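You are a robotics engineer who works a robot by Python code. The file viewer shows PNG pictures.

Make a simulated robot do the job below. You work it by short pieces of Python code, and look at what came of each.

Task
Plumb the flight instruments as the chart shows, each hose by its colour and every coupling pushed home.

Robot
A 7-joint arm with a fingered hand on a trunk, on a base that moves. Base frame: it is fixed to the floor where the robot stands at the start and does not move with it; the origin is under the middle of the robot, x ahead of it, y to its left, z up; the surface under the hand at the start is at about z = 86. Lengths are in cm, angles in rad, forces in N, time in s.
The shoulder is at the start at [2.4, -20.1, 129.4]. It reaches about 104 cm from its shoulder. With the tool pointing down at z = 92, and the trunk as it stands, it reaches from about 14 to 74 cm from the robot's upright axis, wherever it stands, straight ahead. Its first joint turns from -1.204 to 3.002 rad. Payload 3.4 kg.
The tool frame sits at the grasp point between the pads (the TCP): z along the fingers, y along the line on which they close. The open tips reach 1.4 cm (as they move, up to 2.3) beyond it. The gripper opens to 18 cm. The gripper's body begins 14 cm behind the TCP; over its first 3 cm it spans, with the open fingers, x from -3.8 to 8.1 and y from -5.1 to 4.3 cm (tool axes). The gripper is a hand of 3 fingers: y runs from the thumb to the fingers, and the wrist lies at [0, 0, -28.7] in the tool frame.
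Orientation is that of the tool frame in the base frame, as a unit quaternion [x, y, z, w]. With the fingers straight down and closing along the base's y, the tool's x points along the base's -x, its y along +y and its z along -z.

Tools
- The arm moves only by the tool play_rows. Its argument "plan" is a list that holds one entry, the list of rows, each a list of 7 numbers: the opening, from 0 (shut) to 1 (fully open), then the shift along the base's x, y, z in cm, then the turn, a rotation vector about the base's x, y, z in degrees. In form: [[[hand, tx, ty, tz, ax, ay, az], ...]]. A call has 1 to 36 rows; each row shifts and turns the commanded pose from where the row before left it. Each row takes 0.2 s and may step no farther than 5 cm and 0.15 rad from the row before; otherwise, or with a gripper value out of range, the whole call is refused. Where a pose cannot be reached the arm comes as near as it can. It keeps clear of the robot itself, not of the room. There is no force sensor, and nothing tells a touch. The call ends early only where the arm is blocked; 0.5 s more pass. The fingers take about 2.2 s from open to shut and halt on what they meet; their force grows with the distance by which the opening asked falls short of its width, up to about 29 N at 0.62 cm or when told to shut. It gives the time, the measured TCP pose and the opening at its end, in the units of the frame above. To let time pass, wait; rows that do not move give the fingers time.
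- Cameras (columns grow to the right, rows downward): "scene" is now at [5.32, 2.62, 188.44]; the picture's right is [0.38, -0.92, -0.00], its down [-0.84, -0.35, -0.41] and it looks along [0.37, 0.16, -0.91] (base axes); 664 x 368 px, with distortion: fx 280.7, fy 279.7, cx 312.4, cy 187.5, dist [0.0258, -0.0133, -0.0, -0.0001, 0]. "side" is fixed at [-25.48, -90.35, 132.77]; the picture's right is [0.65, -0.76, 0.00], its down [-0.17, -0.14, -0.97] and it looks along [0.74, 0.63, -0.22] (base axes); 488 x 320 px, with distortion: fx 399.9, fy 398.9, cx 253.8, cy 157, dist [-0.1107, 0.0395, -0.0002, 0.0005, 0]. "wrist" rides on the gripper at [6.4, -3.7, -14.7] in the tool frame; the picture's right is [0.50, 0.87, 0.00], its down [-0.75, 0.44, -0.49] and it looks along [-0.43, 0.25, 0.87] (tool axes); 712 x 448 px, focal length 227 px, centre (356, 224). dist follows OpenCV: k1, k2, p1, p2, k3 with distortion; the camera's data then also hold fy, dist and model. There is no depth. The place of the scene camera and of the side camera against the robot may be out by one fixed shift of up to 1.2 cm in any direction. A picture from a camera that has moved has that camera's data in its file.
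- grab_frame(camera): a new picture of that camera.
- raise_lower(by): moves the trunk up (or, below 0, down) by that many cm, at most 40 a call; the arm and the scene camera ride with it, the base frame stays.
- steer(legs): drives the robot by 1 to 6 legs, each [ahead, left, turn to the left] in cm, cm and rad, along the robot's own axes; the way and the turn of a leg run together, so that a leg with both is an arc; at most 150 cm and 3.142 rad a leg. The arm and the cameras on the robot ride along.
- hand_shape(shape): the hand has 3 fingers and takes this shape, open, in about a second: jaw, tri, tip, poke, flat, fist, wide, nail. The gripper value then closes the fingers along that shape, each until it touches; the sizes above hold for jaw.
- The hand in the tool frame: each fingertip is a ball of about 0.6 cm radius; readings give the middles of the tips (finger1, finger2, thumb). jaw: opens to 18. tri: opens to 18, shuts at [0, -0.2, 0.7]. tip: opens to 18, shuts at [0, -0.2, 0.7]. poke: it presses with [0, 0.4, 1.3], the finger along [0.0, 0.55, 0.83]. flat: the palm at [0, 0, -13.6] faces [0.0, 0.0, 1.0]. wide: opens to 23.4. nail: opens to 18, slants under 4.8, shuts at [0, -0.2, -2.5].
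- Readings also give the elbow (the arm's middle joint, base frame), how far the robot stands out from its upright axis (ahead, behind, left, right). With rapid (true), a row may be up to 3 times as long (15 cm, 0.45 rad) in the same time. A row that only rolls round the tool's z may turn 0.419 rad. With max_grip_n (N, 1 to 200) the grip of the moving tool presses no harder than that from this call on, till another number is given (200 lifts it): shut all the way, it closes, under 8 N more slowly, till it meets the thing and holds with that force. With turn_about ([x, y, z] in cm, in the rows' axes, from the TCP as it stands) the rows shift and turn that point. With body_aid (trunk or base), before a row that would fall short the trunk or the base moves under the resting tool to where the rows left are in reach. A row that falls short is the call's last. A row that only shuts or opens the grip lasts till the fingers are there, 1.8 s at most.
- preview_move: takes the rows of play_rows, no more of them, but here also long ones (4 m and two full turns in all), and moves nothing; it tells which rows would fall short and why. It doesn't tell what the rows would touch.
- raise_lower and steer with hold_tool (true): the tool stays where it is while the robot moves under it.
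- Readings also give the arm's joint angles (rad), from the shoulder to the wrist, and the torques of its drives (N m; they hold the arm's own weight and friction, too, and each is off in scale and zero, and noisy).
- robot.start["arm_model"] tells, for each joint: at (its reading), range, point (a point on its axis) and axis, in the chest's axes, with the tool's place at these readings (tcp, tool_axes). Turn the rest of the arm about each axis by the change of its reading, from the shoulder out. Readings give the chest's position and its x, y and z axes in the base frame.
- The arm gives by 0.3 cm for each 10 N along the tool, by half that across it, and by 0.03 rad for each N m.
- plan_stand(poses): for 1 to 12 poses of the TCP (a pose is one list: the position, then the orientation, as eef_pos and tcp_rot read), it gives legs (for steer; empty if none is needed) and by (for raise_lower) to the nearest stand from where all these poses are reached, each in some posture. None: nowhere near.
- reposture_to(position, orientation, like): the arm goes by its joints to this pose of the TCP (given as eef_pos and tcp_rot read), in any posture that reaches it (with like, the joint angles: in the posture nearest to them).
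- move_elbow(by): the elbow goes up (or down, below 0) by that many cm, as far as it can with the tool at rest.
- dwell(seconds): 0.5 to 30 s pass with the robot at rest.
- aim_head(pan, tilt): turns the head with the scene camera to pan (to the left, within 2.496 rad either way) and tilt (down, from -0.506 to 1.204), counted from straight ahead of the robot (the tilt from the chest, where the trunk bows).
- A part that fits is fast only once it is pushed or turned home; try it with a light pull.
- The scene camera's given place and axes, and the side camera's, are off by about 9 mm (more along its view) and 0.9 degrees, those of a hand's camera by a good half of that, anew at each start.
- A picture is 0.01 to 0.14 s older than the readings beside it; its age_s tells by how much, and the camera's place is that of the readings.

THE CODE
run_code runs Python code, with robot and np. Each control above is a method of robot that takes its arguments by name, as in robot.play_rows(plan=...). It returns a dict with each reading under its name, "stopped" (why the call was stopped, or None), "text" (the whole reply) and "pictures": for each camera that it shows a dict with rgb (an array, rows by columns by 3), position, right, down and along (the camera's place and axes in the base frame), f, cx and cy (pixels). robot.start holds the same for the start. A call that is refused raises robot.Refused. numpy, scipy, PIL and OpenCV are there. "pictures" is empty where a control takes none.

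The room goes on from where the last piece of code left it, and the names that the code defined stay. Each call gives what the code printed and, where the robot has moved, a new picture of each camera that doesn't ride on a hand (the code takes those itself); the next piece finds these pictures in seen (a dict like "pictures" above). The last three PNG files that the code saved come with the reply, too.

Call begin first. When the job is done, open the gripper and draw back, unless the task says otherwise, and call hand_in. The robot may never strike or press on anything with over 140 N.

Request:
begin()

```text
The code runs in /workdir/runs/start0.
t: 0.0
eef_pos: [45.39, 26.13, 126.98]
tcp_rot: [0.0, 1.0, -0.001, -0.001]
grip_width: 17.98
shape: jaw
fingertips: [[8.32, 4.77, 0.77], [-8.35, 4.78, 0.75], [0.06, -9.62, 0.62]]
joint angles: [1.855, -0.293, -1.107, 1.236, 1.703, -2.011, 0.049]
joint torques: [19.9, 2.7, 8.74, 0.58, -0.73, -0.1, -0.15]
elbow: [37.04, -5.94, 140.71]
trunk travel left (down, up): [-40.0, 14.2]
robot x, y, heading: [-0.07, -0.05, 0.003]
stands out: [54.6, 25.6, 31.9, 27.5]
chest position: [0.79, 0.02, 129.38]
chest axes: [[0.9998, 0.0, -0.0179], [0.0, 1.0, 0.0003], [0.0179, -0.0003, 0.9998]]
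head pan, tilt: [0.393, 1.15]
at 0 s; pictures: scene, side
```

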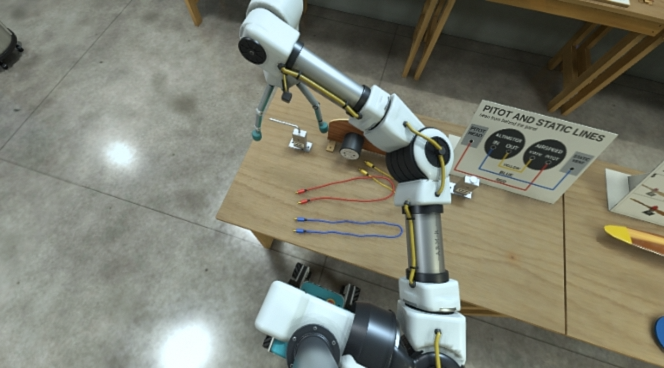

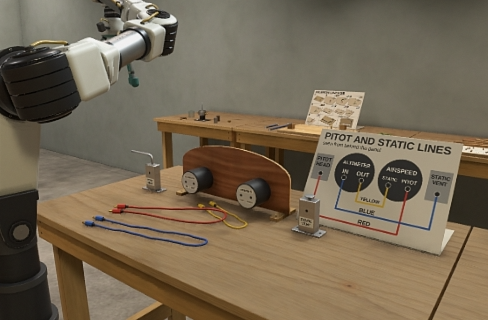

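```python
import numpy as np, cv2, os, json
from PIL import Image
print(robot.start.keys())
for k,v in robot.start.items():
    if k not in('pictures','text'): print(k,v)
for c,p in robot.start['pictures'].items():
    print(c,{k:(v if k!='rgb' else v.shape) for k,v in p.items()})
def save(rgb,name,crop=None,s=1):
    im=Image.fromarray(np.asarray(rgb).astype(np.uint8))
    if crop: im=im.crop(crop)
    if s!=1: im=im.resize((int(im.width*s),int(im.height*s)),Image.BICUBIC)
    im.save(name)
save(robot.start['pictures']['side']['rgb'],'a.png',(80,110,480,270),4)
save(robot.start['pictures']['scene']['rgb'],'b.png',(230,80,630,260),4)
r=robot.grab_frame(camera='wrist')
print(r['text'])
p=r['pictures']['wrist'];print({k:(v if k!='rgb' else v.shape) for k,v in p.items()})
save(p['rgb'],'c.png',None,2)
```

```text
dict_keys(['stopped', 'text', 't', 'eef_pos', 'tcp_rot', 'grip_width', 'shape', 'fingertips', 'joint angles', 'joint torques', 'elbow', 'trunk travel left (down, up)', 'robot x, y, heading', 'stands out', 'chest position', 'chest axes', 'head pan, tilt', 'pictures', 'arm_model'])
stopped None
t 0.0
eef_pos [45.39, 26.13, 126.98]
tcp_rot [0.0, 1.0, -0.001, -0.001]
grip_width 17.98
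shape jaw
fingertips [[8.32, 4.77, 0.77], [-8.35, 4.78, 0.75], [0.06, -9.62, 0.62]]
joint angles [1.855, -0.293, -1.107, 1.236, 1.703, -2.011, 0.049]
joint torques [19.9, 2.7, 8.74, 0.58, -0.73, -0.1, -0.15]
elbow [37.04, -5.94, 140.71]
trunk travel left (down, up) [-40.0, 14.2]
robot x, y, heading [-0.07, -0.05, 0.003]
stands out [54.6, 25.6, 31.9, 27.5]
chest position [0.79, 0.02, 129.38]
chest axes [[0.9998, 0.0, -0.0179], [0.0, 1.0, 0.0003], [0.0179, -0.0003, 0.9998]]
head pan, tilt [0.393, 1.15]
arm_model {'at': [1.85528, -0.29374, -1.10689, 1.23604, 1.70414, -2.01097, 0.04922], 'range': [[-1.15192, 2.96706], [-0.40143, 2.56563], [-2.56563, 2.56563], [0.03491, 2.51327], [-2.86234, 2.86234], [-2.00713, 2.00713], [-3.00197, 3.00197]], 'point': [[1.61, -12.57, 0.06], [1.61, -20.06, 0.06], [12.21, -16.72, 3.19], [35.73, -6.17, 11.64], [38.31, 4.08, 16.92], [43.66, 26.24, 27.31], [43.76, 26.24, 21.81]], 'axis': [[0.0, -1.0, 0.0003], [0.2836, -0.0003, -0.959], [0.9179, 0.2897, 0.2713], [-0.1294, -0.428, 0.8945], [-0.0529, 0.9038, 0.4248], [0.9986, 0.0493, 0.0194], [0.0195, -0.0004, -0.9998]], 'slides': [False, False, False, False, False, False, False], 'tcp': [44.22, 26.23, -1.41], 'tool_axes': [[-0.9998, -0.0001, -0.0195], [-0.0001, 1.0, -0.0004], [0.0195, -0.0004, -0.9998]]}
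scene {'position': array([  5.32,   2.62, 188.44]), 'right': array([ 0.3833, -0.9236, -0.0014]), 'down': array([-0.8442, -0.3497, -0.4062]), 'along': array([ 0.3747,  0.1569, -0.9138]), 'f': 280.7, 'cx': 312.4, 'cy': 187.5, 'fy': 279.7, 'dist': array([ 0.0258, -0.0133, -0.    , -0.0001,  0.    ]), 'model': 'radial', 'age_s': 0.03, 'rgb': (368, 664, 3)}
wrist {'position': array([ 39.07,  22.48, 141.74]), 'right': array([-5.007e-01,  8.657e-01,  1.000e-04]), 'down': array([0.7543, 0.4363, 0.4905]), 'along': array([ 0.4245,  0.2457, -0.8714]), 'f': 227.4, 'cx': 356.0, 'cy': 224.0, 'age_s': 0.042, 'rgb': (448, 712, 3)}
side {'position': array([-25.48, -90.35, 132.77]), 'right': array([ 0.6457, -0.7636,  0.    ]), 'down': array([-0.1699, -0.1437, -0.9749]), 'along': array([ 0.7445,  0.6295, -0.2225]), 'f': 399.9, 'cx': 253.8, 'cy': 157.0, 'fy': 398.9, 'dist': array([-0.1107,  0.0395, -0.0002,  0.0005,  0.    ]), 'model': 'radial', 'age_s': 0.033, 'rgb': (320, 488, 3)}
taken
{'position': array([ 39.07,  22.48, 141.74]), 'right': array([-5.007e-01,  8.657e-01,  1.000e-04]), 'down': array([0.7543, 0.4363, 0.4905]), 'along': array([ 0.4245,  0.2457, -0.8714]), 'f': 227.4, 'cx': 356.0, 'cy': 224.0, 'age_s': 0.042, 'rgb': (448, 712, 3)}
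at 0 s; pictures: a.png, b.png, c.png
```

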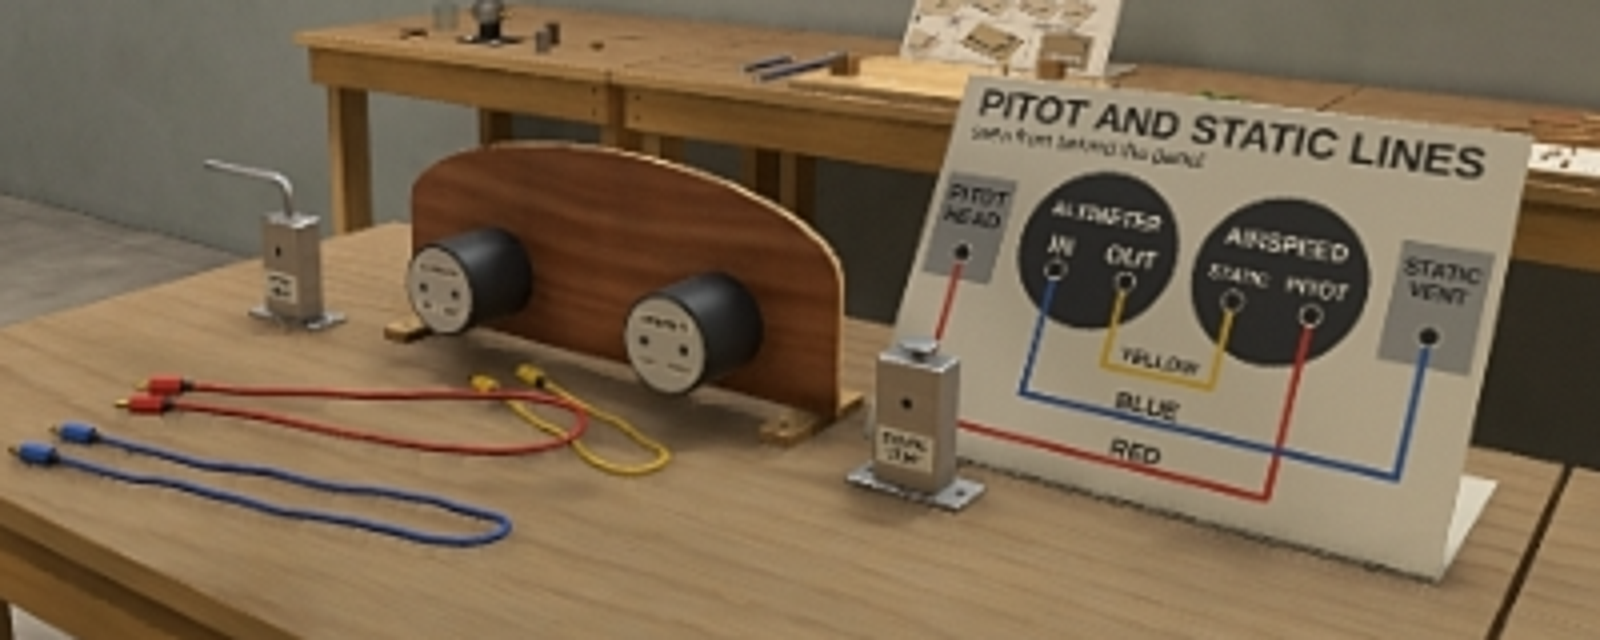

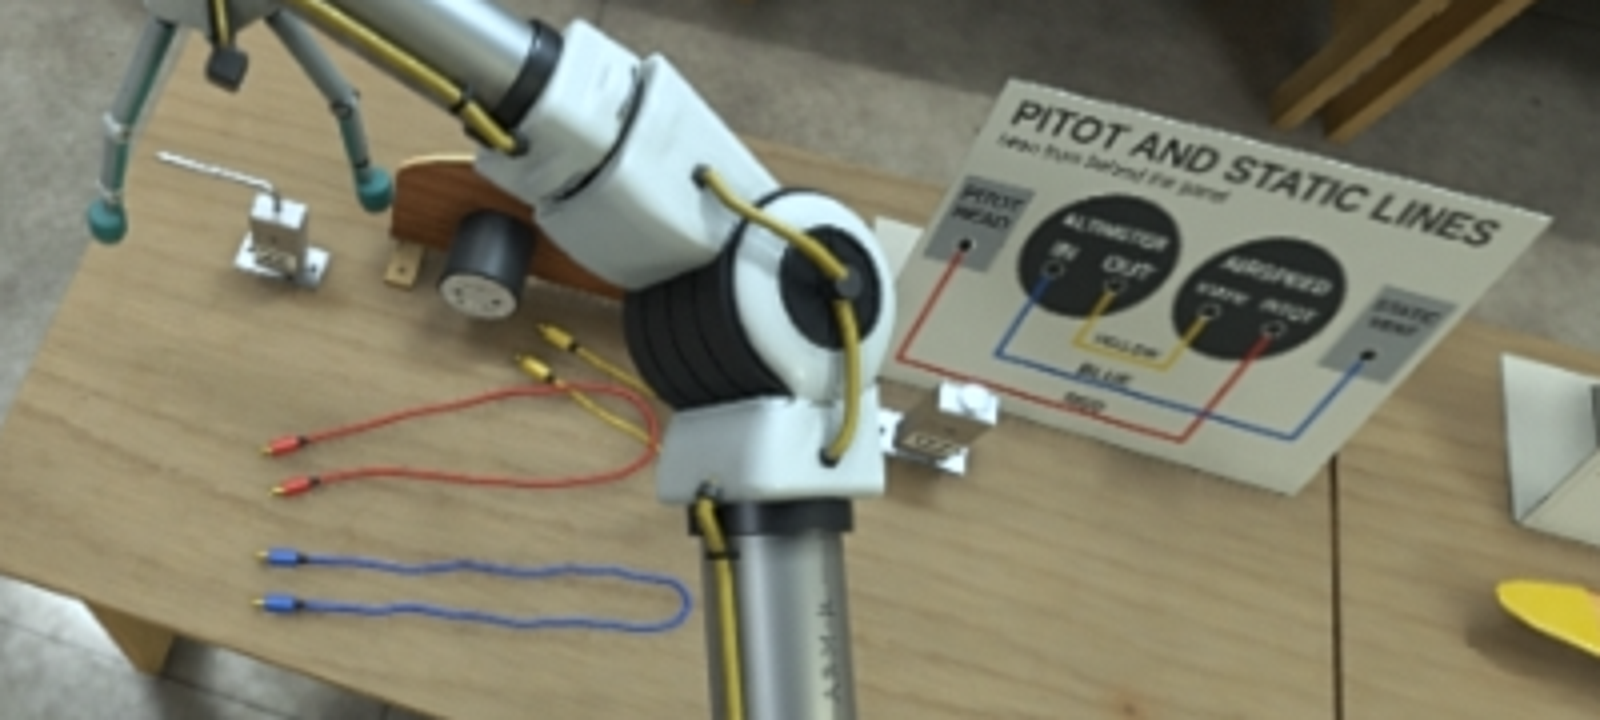

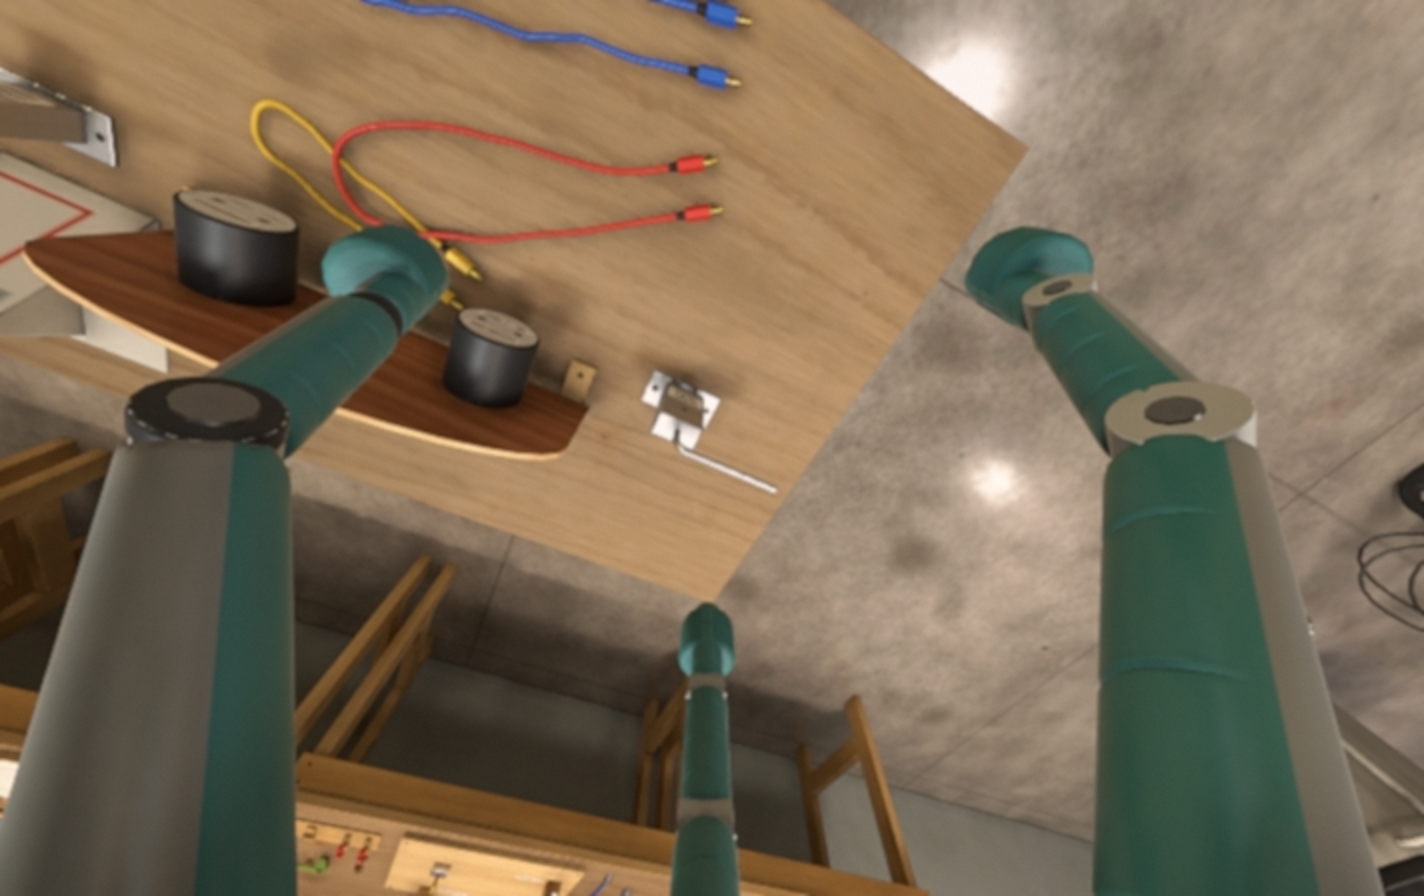

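```python
from scipy.spatial.transform import Rotation as Ro
np.set_printoptions(precision=2,suppress=True,linewidth=150)
def ray(p,u,v):
    fy=p.get('fy',p['f'])
    if 'dist' in p and p['dist'] is not None:
        K=np.array([[p['f'],0,p['cx']],[0,fy,p['cy']],[0,0,1.]])
        x,y=cv2.undistortPoints(np.array([[[u,v]]],float),K,np.array(p['dist'],float))[0,0]
    else: x,y=(u-p['cx'])/p['f'],(v-p['cy'])/fy
    d=np.array(p['along'])+x*np.array(p['right'])+y*np.array(p['down'])
    return np.array(p['position'],float),d/np.linalg.norm(d)
def onz(p,u,v,z):
    o,d=ray(p,u,v); return o+d*(z-o[2])/d[2]
def proj(p,X):
    q=np.asarray(X,float)-p['position']
    z=q@p['along']; x=(q@p['right'])/z; y=(q@p['down'])/z
    if 'dist' in p and p['dist'] is not None:
        k1,k2,p1,p2,k3=p['dist']; r2=x*x+y*y; f=1+k1*r2+k2*r2*r2+k3*r2**3
        x,y=x*f+2*p1*x*y+p2*(r2+2*x*x),y*f+p1*(r2+2*y*y)+2*p2*x*y
    return np.array([p['cx']+p['f']*x,p['cy']+p.get('fy',p['f'])*y])
def tri(obs):
    A=np.zeros((3,3));b=np.zeros(3);rs=[ray(*o) for o in obs]
    for o,d in rs:
        M=np.eye(3)-np.outer(d,d);A+=M;b+=M@o
    X=np.linalg.solve(A,b)
    return X,[round(float(np.linalg.norm(np.cross(X-o,d))),2) for o,d in rs]
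S0=robot.start['pictures']['scene'];D0=robot.start['pictures']['side'];W0=p
def sc(u,v): return (S0,230+u/4-.375,80+v/4-.375)
def sd(u,v): return (D0,80+u/4-.375,110+v/4-.375)
def wr(u,v): return (W0,u/2-.25,v/2-.25)
print('redA',tri([sc(285,446),sd(165,385),wr(697,213)]))
print('redB',tri([sc(296,487),sd(148,403),wr(690,164)]))
print('blueA',tri([sc(282,557),sd(78,433),wr(712,77)]))
print('blueB',tri([sc(280,603),sd(38,455),wr(722,14)]))
print('yelA',tri([sc(560,338),sd(530,374)]))
print('yelB',tri([sc(536,368),sd(485,384),wr(460,262)]))
print('alt',tri([sc(477,296),sd(440,290),wr(497,328)]))
print('air',tri([sd(665,345),wr(237,212)]))
print('pitot top',tri([sc(277,210),sd(292,220),wr(677,430)]))
print('pitot tip',tri([sc(160,157),sd(207,163),wr(775,490)]))
print('static top',tri([sc(968,400),sd(918,348)]))
print('table corner',tri([sd(0,0),wr(1027,149)]), onz(*wr(1027,149),86), onz(*wr(715,600),86))
for u,v in [(980,80),(1550,215),(1293,492)]: print(onz(*sc(u,v),86))
print('chart',tri([sc(1010,80),sd(970,78)]),tri([sc(1550,215),sd(1535,135)]),tri([sc(1293,492),sd(1438,580)]))
```

```text
redA (array([41.69, 22.82, 88.43]), [1.46, 1.29, 0.83])
redB (array([38.29, 20.1 , 88.43]), [1.4, 1.17, 0.83])
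blueA (array([31.33, 18.58, 88.31]), [1.49, 1.25, 0.83])
blueB (array([27.2 , 17.08, 88.18]), [1.55, 1.26, 0.8])
yelA (array([64.16,  2.87, 87.81]), [0.97, 0.97])
yelB (array([58.89,  2.95, 88.76]), [1.46, 1.11, 0.97])
alt (array([60.85, 10.43, 94.96]), [1.38, 1.12, 1.04])
air (array([ 61.73, -14.04,  94.6 ]), [0.61, 0.61])
pitot top (array([60.99, 31.39, 97.41]), [1.37, 0.97, 0.96])
pitot tip (array([ 59.96,  43.11, 101.31]), [1.15, 1.14, 0.76])
static top (array([ 67.22, -32.94,  96.84]), [0.4, 0.4])
table corner (array([ 32.57,  31.76, 120.42]), [1.03, 1.03]) [19.54 48.48 86.  ] [92.06 53.64 86.  ]
[116.77 -31.63  86.  ]
[121.2  -91.24  86.  ]
[ 76.87 -67.82  86.  ]
chart (array([ 87.59, -24.46, 113.09]), [0.54, 0.54]) (array([ 90.93, -66.73, 112.79]), [0.03, 0.03]) (array([ 76.57, -67.47,  85.85]), [0.44, 0.44])
at 0 s; pictures: none, as the robot has not moved
```

```python
LOG=[]   # wrist pictures with poses
st={'pos':np.array(robot.start['eef_pos']),'R':Ro.from_quat(robot.start['tcp_rot']),'g':1.0,'r':robot.start}
def upd(r):
    if 'eef_pos' in r:
        st['pos']=np.array(r['eef_pos'],float);st['R']=Ro.from_quat(r['tcp_rot']);st['r']=r
    return r
RD=Ro.from_quat([0,1,0,0])
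def ori(yaw=0,tilt=0,roll=0,spin=0):
    # spin about tool z first, then tilt (fingers toward +x), roll about x, then yaw about z (deg)
    return Ro.from_euler('z',yaw,degrees=True)*Ro.from_euler('x',roll,degrees=True)*Ro.from_euler('y',-tilt,degrees=True)*Ro.from_euler('z',spin,degrees=True)*RD
def rows_to(pos,R,g,step=3.0,astep=0.1,p0=None,R0=None):
    p0=st['pos'] if p0 is None else p0; R0=st['R'] if R0 is None else R0
    d=np.asarray(pos,float)-p0; rv=(R*R0.inv()).as_rotvec()
    n=int(max(1,np.ceil(np.linalg.norm(d)/step),np.ceil(np.linalg.norm(rv)/astep)))
    return [[float(g)]+[float(x) for x in d/n]+[float(x) for x in np.degrees(rv)/n] for _ in range(n)]
def brief(r):
    print('t',r.get('t'),'pos',r.get('eef_pos'),'w',r.get('grip_width'),'stop',r.get('stopped'),'q',r.get('joint angles'))
def play(rows,quiet=False,**kw):
    r=None
    for i in range(0,len(rows),36):
        r=upd(robot.play_rows(plan=[rows[i:i+36]],**kw))
        if r['stopped']: print('STOPPED',r['stopped']); print(r['text']); break
    st['g']=rows[-1][0]
    if not quiet: brief(r)
    return r
def go(pos=None,R=None,g=None,step=3.0,astep=0.1,quiet=False,**kw):
    pos=st['pos'] if pos is None else np.asarray(pos,float); R=st['R'] if R is None else R; g=st['g'] if g is None else g
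    r=play(rows_to(pos,R,g,step,astep),quiet=True,**kw)
    if not quiet: 
        brief(r); print('   err',st['pos']-pos,np.degrees((st['R']*R.inv()).as_rotvec()))
    return r
def prev(pos,R,g=None):
    g=st['g'] if g is None else g
    r=robot.preview_move(plan=[rows_to(pos,R,g,4.5,0.14)[:36]]);print(r['text']);return r
def wrist(name=None,s=2,crop=None):
    r=robot.grab_frame(camera='wrist');p=r['pictures']['wrist']
    p['tcp']=st['pos'].copy();p['R']=st['R'];LOG.append(p)
    if name: save(p['rgb'],name,crop,s)
    print('wrist #',len(LOG)-1)
    return p
W0['tcp']=st['pos'].copy();W0['R']=st['R'];LOG.append(W0)
prev([42,0,118],ori(0,20))
```

```text
every row is in reach
fingertips at the last pose, as now bent (base frame): [[34.3, 4.9, 114.6], [49.9, 4.9, 120.3], [42.1, -9.5, 117.4]]
at 0 s; pictures: scene, side
```

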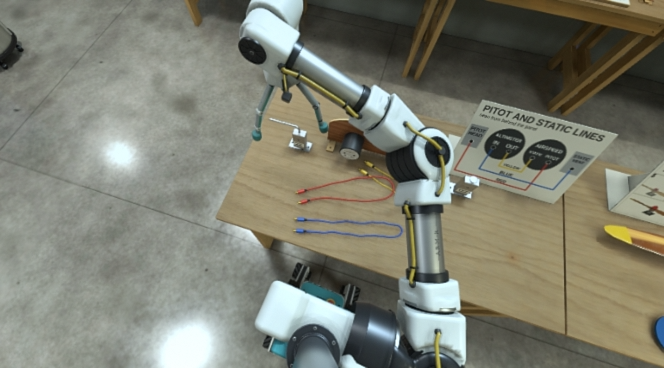

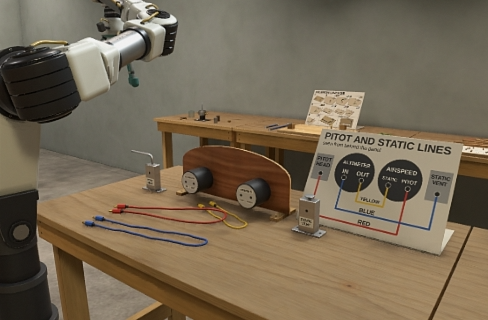

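```python
r=go([42,0,112],ori(0,20))
print(r['text'])
wrist('a.png')
r=go([46,-8,104],ori(0,35))
wrist('b.png')
```

```text
t 3.5 pos [41.8, -0.12, 112.08] w 17.98 stop None q [1.838, 0.517, -1.51, 2.47, 1.529, -1.644, 0.375]
   err [-0.2  -0.12  0.08] [0.   0.19 0.  ]
t: 3.5
eef_pos: [41.8, -0.12, 112.08]
tcp_rot: [0.0, 0.985, 0.0, 0.172]
grip_width: 17.98
shape: jaw
fingertips: [[8.32, 4.77, 0.77], [-8.35, 4.78, 0.75], [0.06, -9.62, 0.62]]
joint angles: [1.838, 0.517, -1.51, 2.47, 1.529, -1.644, 0.375]
joint torques: [17.4, -1.8, 9.31, -2.69, -0.83, -0.26, -0.02]
elbow: [36.51, -36.18, 138.33]
joints allow a turn about the tool's z of: [2.618, -3.316]
trunk travel left (down, up): [-40.0, 14.2]
robot x, y, heading: [-0.07, -0.05, 0.003]
stands out: [51.0, 25.6, 23.9, 43.7]
chest position: [0.89, -0.29, 129.3]
chest axes: [[0.9998, 0.0, -0.0177], [0.0, 1.0, 0.003], [0.0177, -0.003, 0.9998]]
head pan, tilt: [0.393, 1.15]
wrist # 1
t 4.4 pos [42.54, -1.23, 111.01] w 17.98 stop None q [1.815, 0.548, -1.55, 2.508, 1.442, -1.644, 0.382]
   err [-3.46  6.77  7.01] [ 0.08 12.85  0.14]
wrist # 2
at 4 s; pictures: scene, side, a.png, b.png
```

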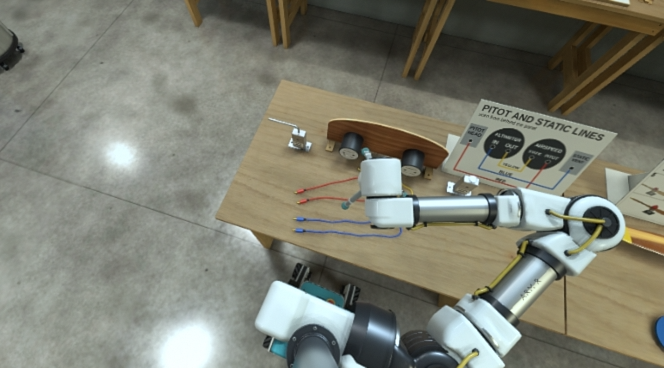

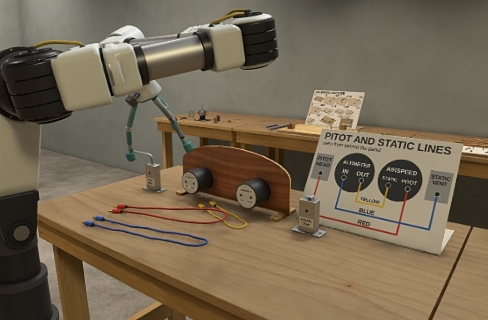

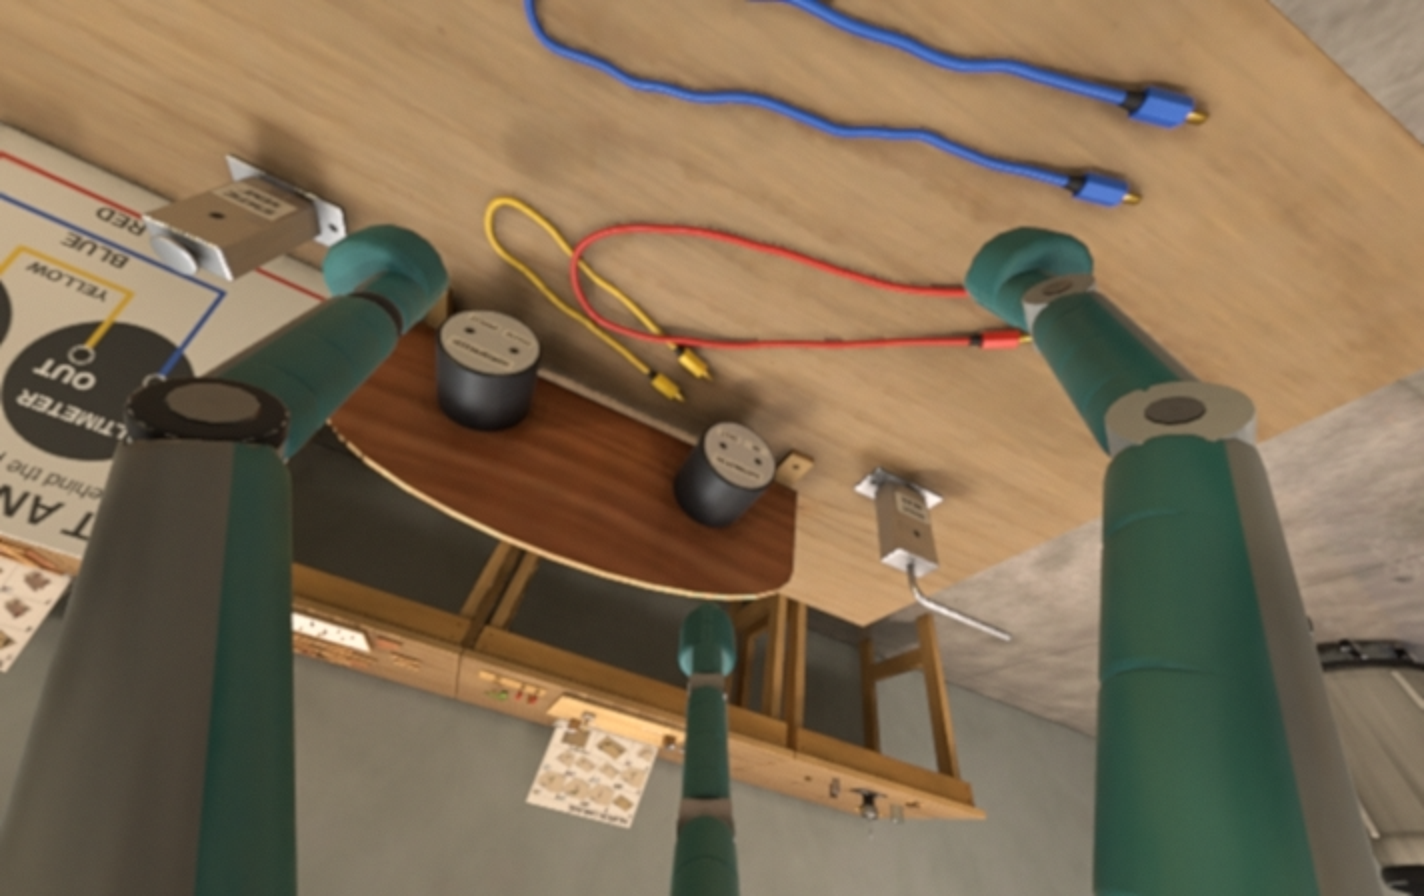

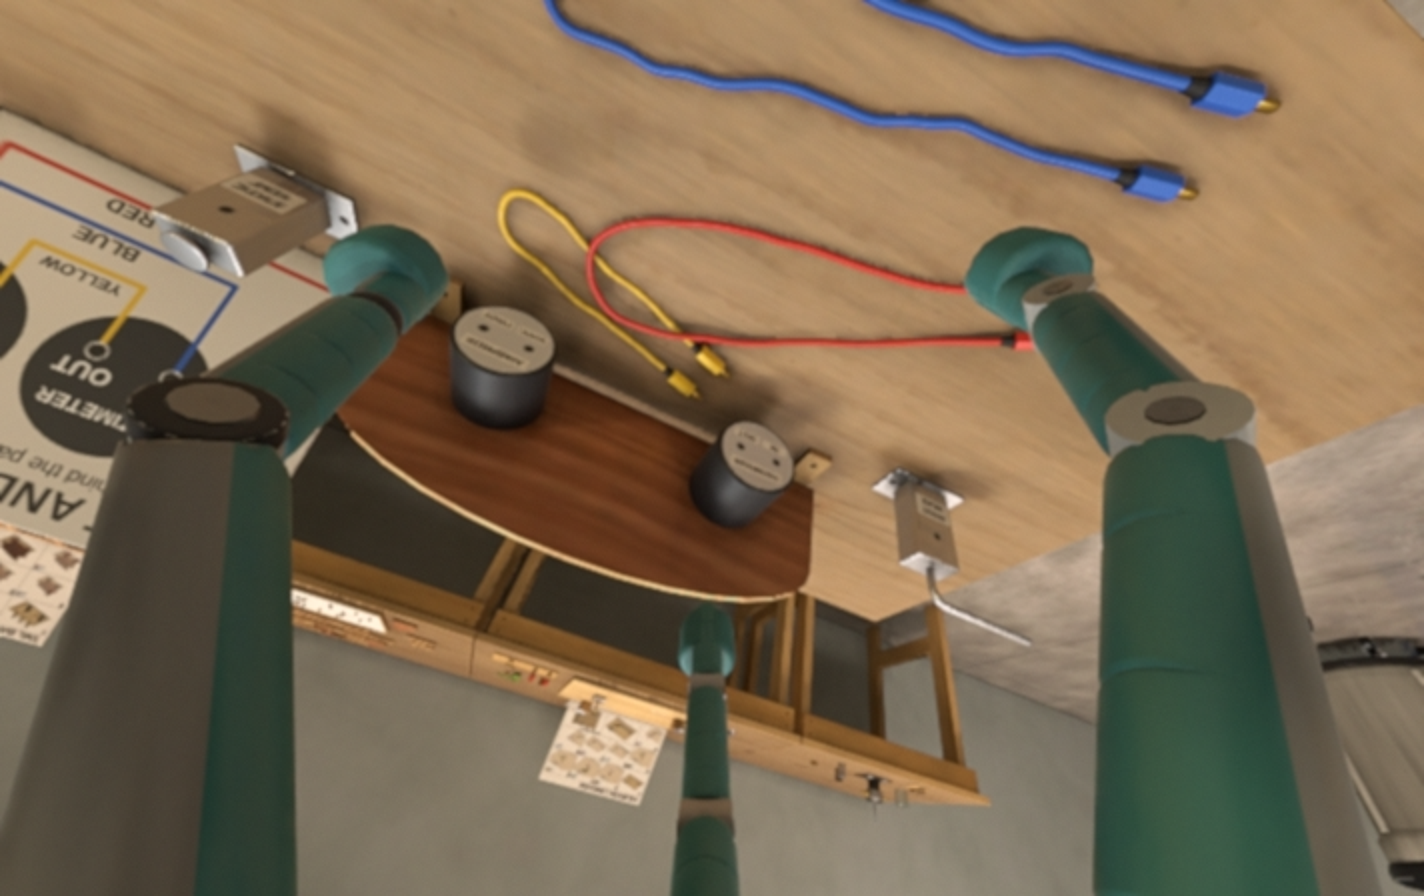

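```python
print(st['r']['text'])
S=seen['scene']
print('wheel',onz(S,300,266,8),onz(S,355,287,8),'leg',onz(S,267,248,0),onz(S,262,236,80))
print('edge',onz(S,216,217,86),onz(S,400,281,86),onz(S,560,333,86))
def play(rows,quiet=False,**kw):
    r=None
    for i in range(0,len(rows),36):
        r=upd(robot.play_rows(plan=[rows[i:i+36]],**kw))
        extra=[l for l in r['text'].split('\n') if l.split(':')[0] not in ('t','eef_pos','tcp_rot','grip_width','shape','fingertips','joint angles','joint torques','elbow',"joints allow a turn about the tool's z of",'trunk travel left (down, up)','robot x, y, heading','stands out','chest position','chest axes','head pan, tilt')]
        if extra: print('NOTE',extra)
        if r['stopped']: print('STOPPED',r['stopped']); break
    st['g']=rows[-1][0]
    if not quiet: brief(r)
    return r
r=play([[0,0,0,0,0,0,0]]*2,max_grip_n=10)
print(r['text'])
wrist('a.png')
save(robot.grab_frame(camera='side')['pictures']['side']['rgb'],'b.png',(80,30,280,210),5)
```

```text
t: 4.4
eef_pos: [42.54, -1.23, 111.01]
tcp_rot: [-0.001, 0.981, 0.001, 0.192]
grip_width: 17.98
shape: jaw
fingertips: [[8.32, 4.77, 0.77], [-8.35, 4.78, 0.75], [0.06, -9.62, 0.62]]
joint angles: [1.815, 0.548, -1.55, 2.508, 1.442, -1.644, 0.382]
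joint torques: [16.54, -1.57, 8.87, -2.06, -1.05, -0.27, -0.1]
elbow: [36.11, -37.1, 137.39]
out of reach, approached as far as the arm can: row 1 (row 1: joint 4 at its end (1 is at the shoulder); short by 0.6 cm and 0.017 rad)
joints allow a turn about the tool's z of: [2.618, -3.316]
trunk travel left (down, up): [-40.0, 14.2]
robot x, y, heading: [-0.07, -0.05, 0.003]
stands out: [51.6, 25.6, 23.9, 44.6]
chest position: [0.81, -0.55, 129.34]
chest axes: [[0.9998, 0.0001, -0.0176], [0.0, 1.0, 0.0034], [0.0176, -0.0034, 0.9998]]
head pan, tilt: [0.393, 1.15]
wheel [26.64 20.09  8.  ] [ 28.07 -15.62   8.  ] leg [29.92 46.01  0.  ] [22.92 31.25 80.  ]
edge [21.89 49.15 86.  ] [ 26.06 -21.68  86.  ] [ 30.29 -72.92  86.  ]
t 10.2 pos [42.57, -1.21, 111.02] w 0.74 stop None q [1.817, 0.548, -1.55, 2.508, 1.442, -1.644, 0.38]
t: 10.2
eef_pos: [42.57, -1.21, 111.02]
tcp_rot: [-0.001, 0.981, 0.0, 0.192]
grip_width: 0.74
shape: jaw
fingertips: [[1.37, 0.84, 0.75], [-1.28, 0.85, 0.74], [-0.01, -0.59, 0.71]]
joint angles: [1.817, 0.548, -1.55, 2.508, 1.442, -1.644, 0.38]
joint torques: [16.79, -1.51, 8.48, -1.85, -1.01, -0.19, -0.07]
elbow: [35.96, -37.41, 137.24]
joints allow a turn about the tool's z of: [2.618, -3.316]
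trunk travel left (down, up): [-40.0, 14.2]
robot x, y, heading: [-0.07, -0.05, 0.003]
stands out: [46.2, 25.6, 23.9, 44.6]
chest position: [0.82, -0.52, 129.34]
chest axes: [[0.9998, 0.0001, -0.0176], [0.0, 1.0, 0.0032], [0.0176, -0.0032, 0.9998]]
head pan, tilt: [0.393, 1.15]
wrist # 3
at 10 s; pictures: scene, side, a.png, b.png
```

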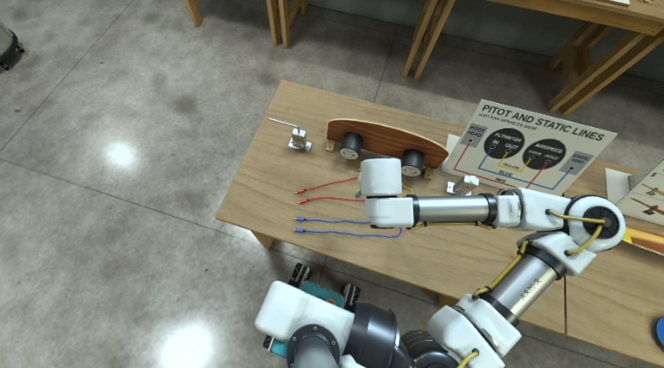

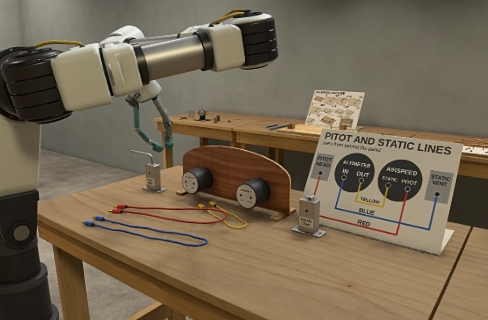

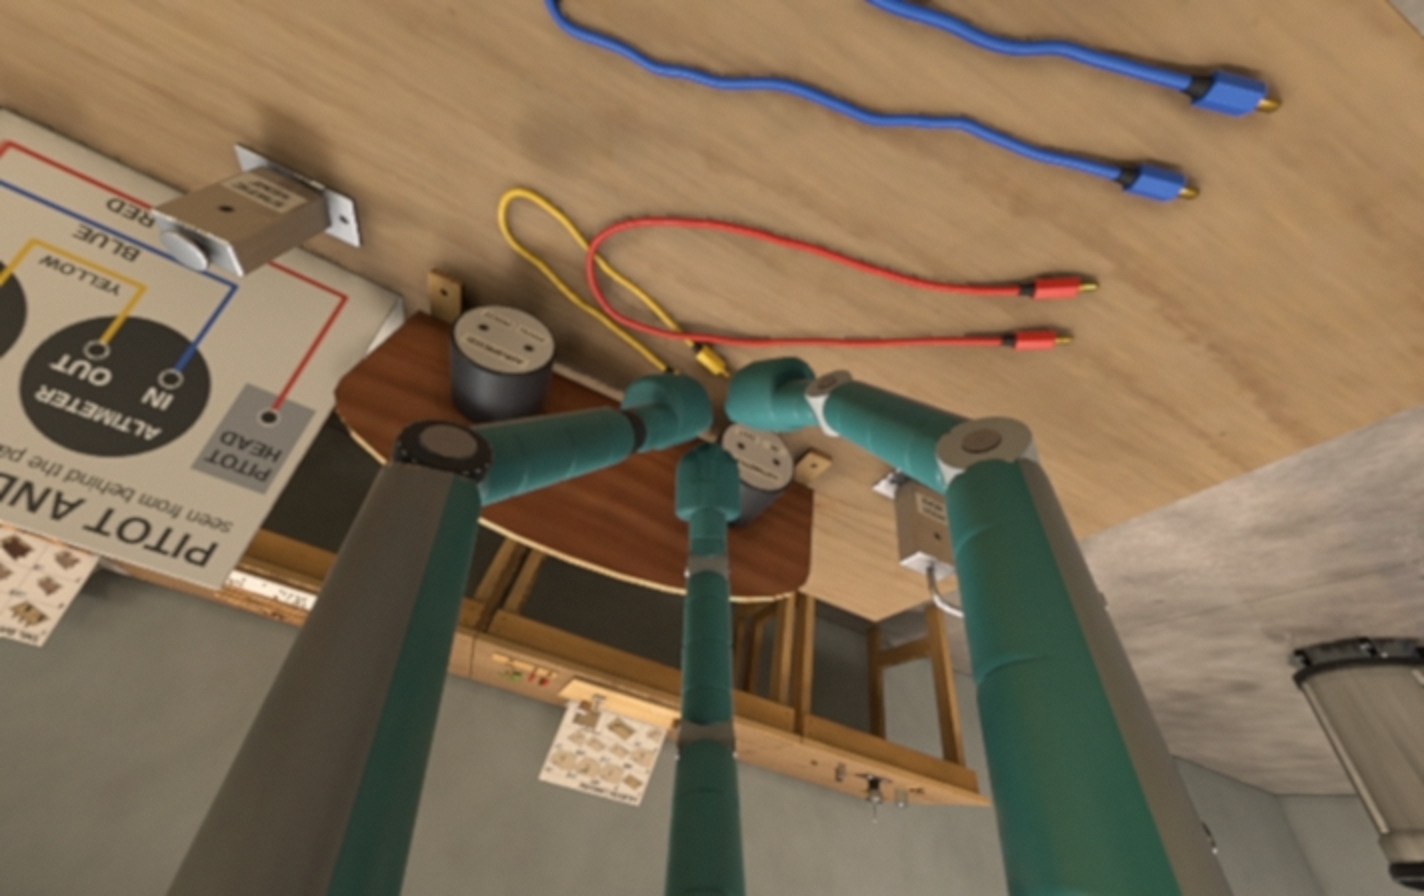

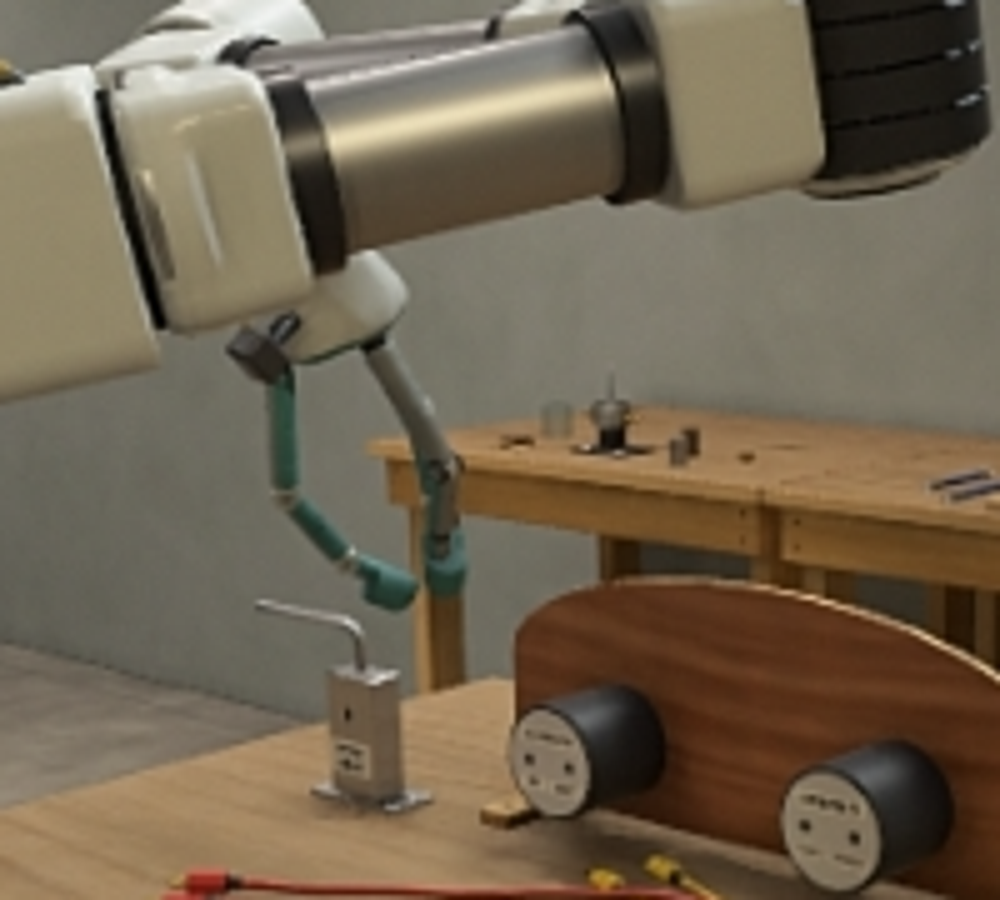

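```python
save(LOG[3]['rgb'],'a.png',(290,160,430,280),8)
r=upd(robot.steer(legs=[[-12,0,0],[0,10,0]]));print(r['text'])
r=play([[0,0,0,0,0,0,0]]*2,max_grip_n=200);print(r['fingertips'])
wrist('b.png',8,(290,160,430,280))
```

```text
t: 13.2
eef_pos: [30.51, 6.51, 110.97]
tcp_rot: [0.003, 0.981, 0.007, 0.192]
grip_width: 0.0
shape: jaw
fingertips: [[0.5, 0.38, 0.7], [-0.52, 0.42, 0.69], [-0.05, -0.32, 0.73]]
joint angles: [1.81, 0.611, -1.546, 2.541, 1.433, -1.634, 0.358]
joint torques: [16.89, -4.0, 8.47, -2.04, -0.91, -0.15, -0.06]
elbow: [22.84, -30.42, 136.55]
trunk travel left (down, up): [-39.9, 14.3]
robot x, y, heading: [-11.69, 9.09, -0.003]
stands out: [45.3, 28.2, 26.9, 46.8]
chest position: [-11.25, 8.87, 129.36]
chest axes: [[0.9999, -0.0025, -0.0165], [0.0026, 1.0, 0.0041], [0.0165, -0.0041, 0.9999]]
head pan, tilt: [0.394, 1.15]
NOTE ['stopped in row 2: the arm was blocked; the commanded pose is now the measured one']
STOPPED stopped in row 2: the arm was blocked; the commanded pose is now the measured one
t 14.7 pos [30.42, 9.41, 110.96] w 0.0 stop stopped in row 2: the arm was blocked; the commanded pose is now the measured one q [1.813, 0.592, -1.548, 2.536, 1.438, -1.641, 0.363]
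[[0.35, 0.53, 0.69], [-0.33, 0.52, 0.78], [-0.02, 0.03, 0.53]]
wrist # 4
at 15 s; pictures: scene, side, a.png, b.png
```

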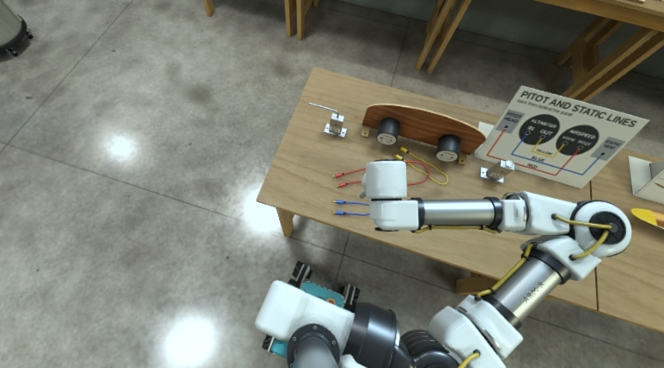

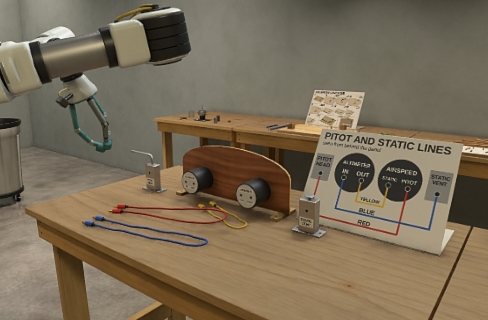

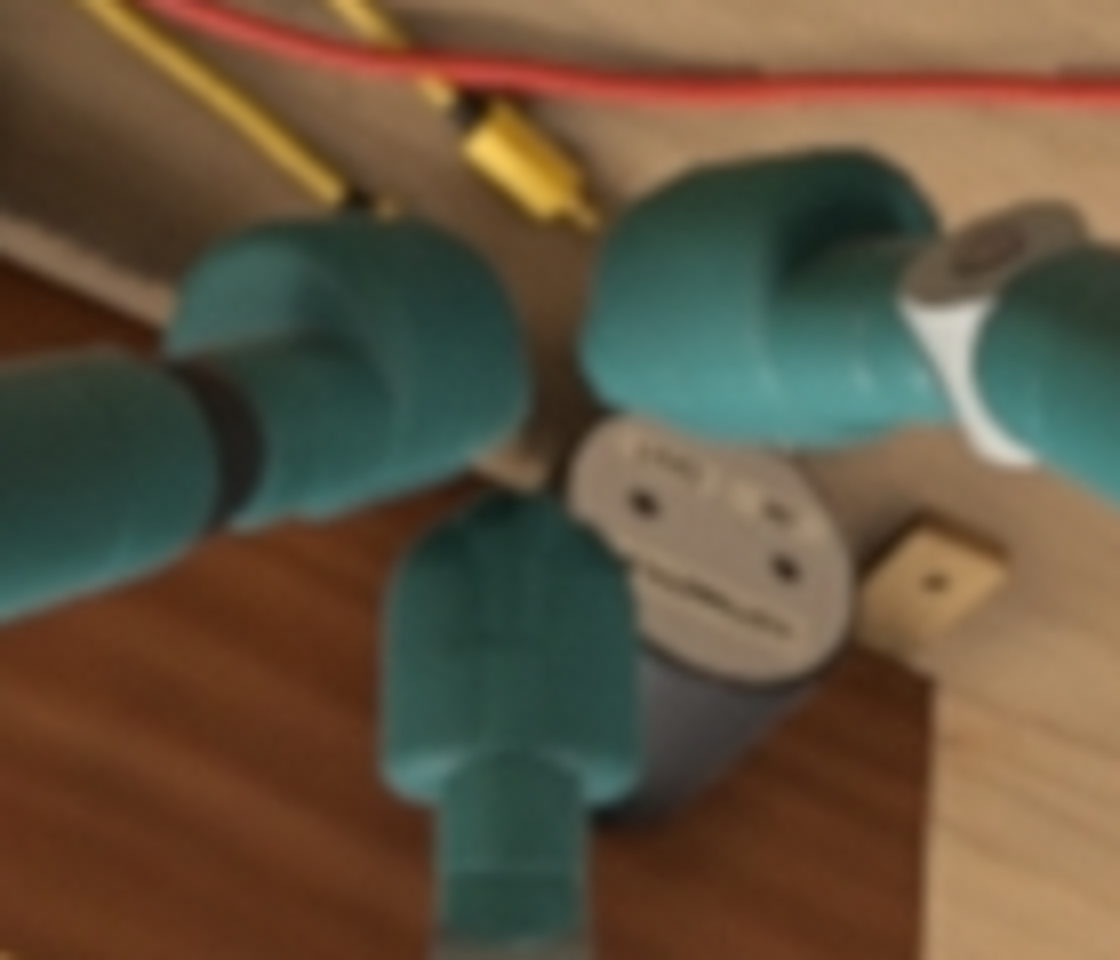

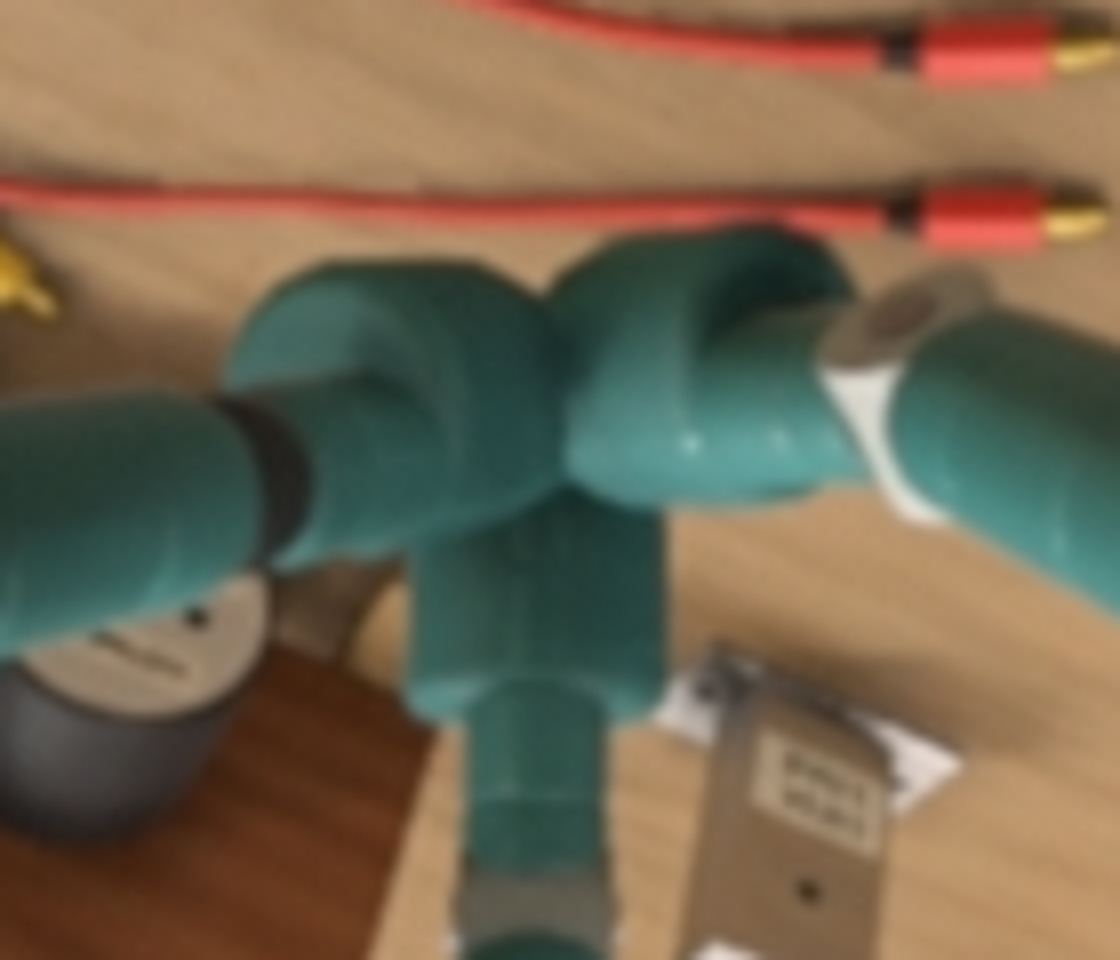

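```python
r=go([42,10,106],ori(0,25),g=0.0)
print(r['text'])
r=go([46,10,100],ori(0,45),g=0.35)
print(r['text'])
wrist('a.png')
```

```text
NOTE ['stopped in row 5: the arm was blocked; the commanded pose is now the measured one']
STOPPED stopped in row 5: the arm was blocked; the commanded pose is now the measured one
t 16.8 pos [42.24, 6.38, 105.91] w 0.0 stop stopped in row 5: the arm was blocked; the commanded pose is now the measured one q [1.726, 0.524, -1.674, 2.238, 1.211, -1.527, 0.169]
   err [ 0.24 -3.62 -0.09] [ 2.19  0.4  -0.34]
t: 16.8
eef_pos: [42.24, 6.38, 105.91]
tcp_rot: [0.007, 0.977, 0.018, 0.213]
grip_width: 0.0
shape: jaw
fingertips: [[0.35, 0.53, 0.69], [-0.33, 0.52, 0.78], [-0.02, 0.03, 0.53]]
joint angles: [1.726, 0.524, -1.674, 2.238, 1.211, -1.527, 0.169]
joint torques: [19.47, -0.62, 11.05, -0.02, -1.05, 0.01, -0.04]
elbow: [25.28, -27.88, 133.11]
joints allow a turn about the tool's z of: [2.967, -3.316]
trunk travel left (down, up): [-39.0, 15.3]
robot x, y, heading: [-11.74, 8.91, -0.006]
stands out: [56.9, 28.1, 26.3, 46.4]
chest position: [-10.94, 5.93, 128.26]
chest axes: [[0.9998, -0.003, -0.0219], [0.0035, 0.9997, 0.0248], [0.0219, -0.0248, 0.9995]]
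head pan, tilt: [0.393, 1.148]
stopped in row 5: the arm was blocked; the commanded pose is now the measured one
t 18.2 pos [45.84, 10.58, 100.03] w 6.16 stop None q [1.571, 0.436, -1.948, 2.231, 0.565, -1.562, 0.38]
   err [-0.16  0.58  0.03] [-0.91 -0.03 -0.5 ]
t: 18.2
eef_pos: [45.84, 10.58, 100.03]
tcp_rot: [0.001, 0.924, -0.009, 0.383]
grip_width: 6.16
shape: jaw
fingertips: [[3.28, 1.92, 0.81], [-3.3, 1.94, 0.85], [-0.03, -3.82, 0.85]]
joint angles: [1.571, 0.436, -1.948, 2.231, 0.565, -1.562, 0.38]
joint torques: [18.94, -3.39, 9.69, 1.7, -0.88, -0.36, 0.11]
elbow: [26.64, -24.71, 127.03]
joints allow a turn about the tool's z of: [4.189, -3.84]
trunk travel left (down, up): [-39.8, 14.5]
robot x, y, heading: [-11.73, 8.86, -0.006]
stands out: [61.6, 28.5, 26.2, 41.4]
chest position: [-11.13, 8.64, 128.99]
chest axes: [[0.9998, -0.0032, -0.019], [0.0032, 1.0, 0.0029], [0.019, -0.003, 0.9998]]
head pan, tilt: [0.393, 1.15]
wrist # 5
at 18 s; pictures: scene, side, a.png
```

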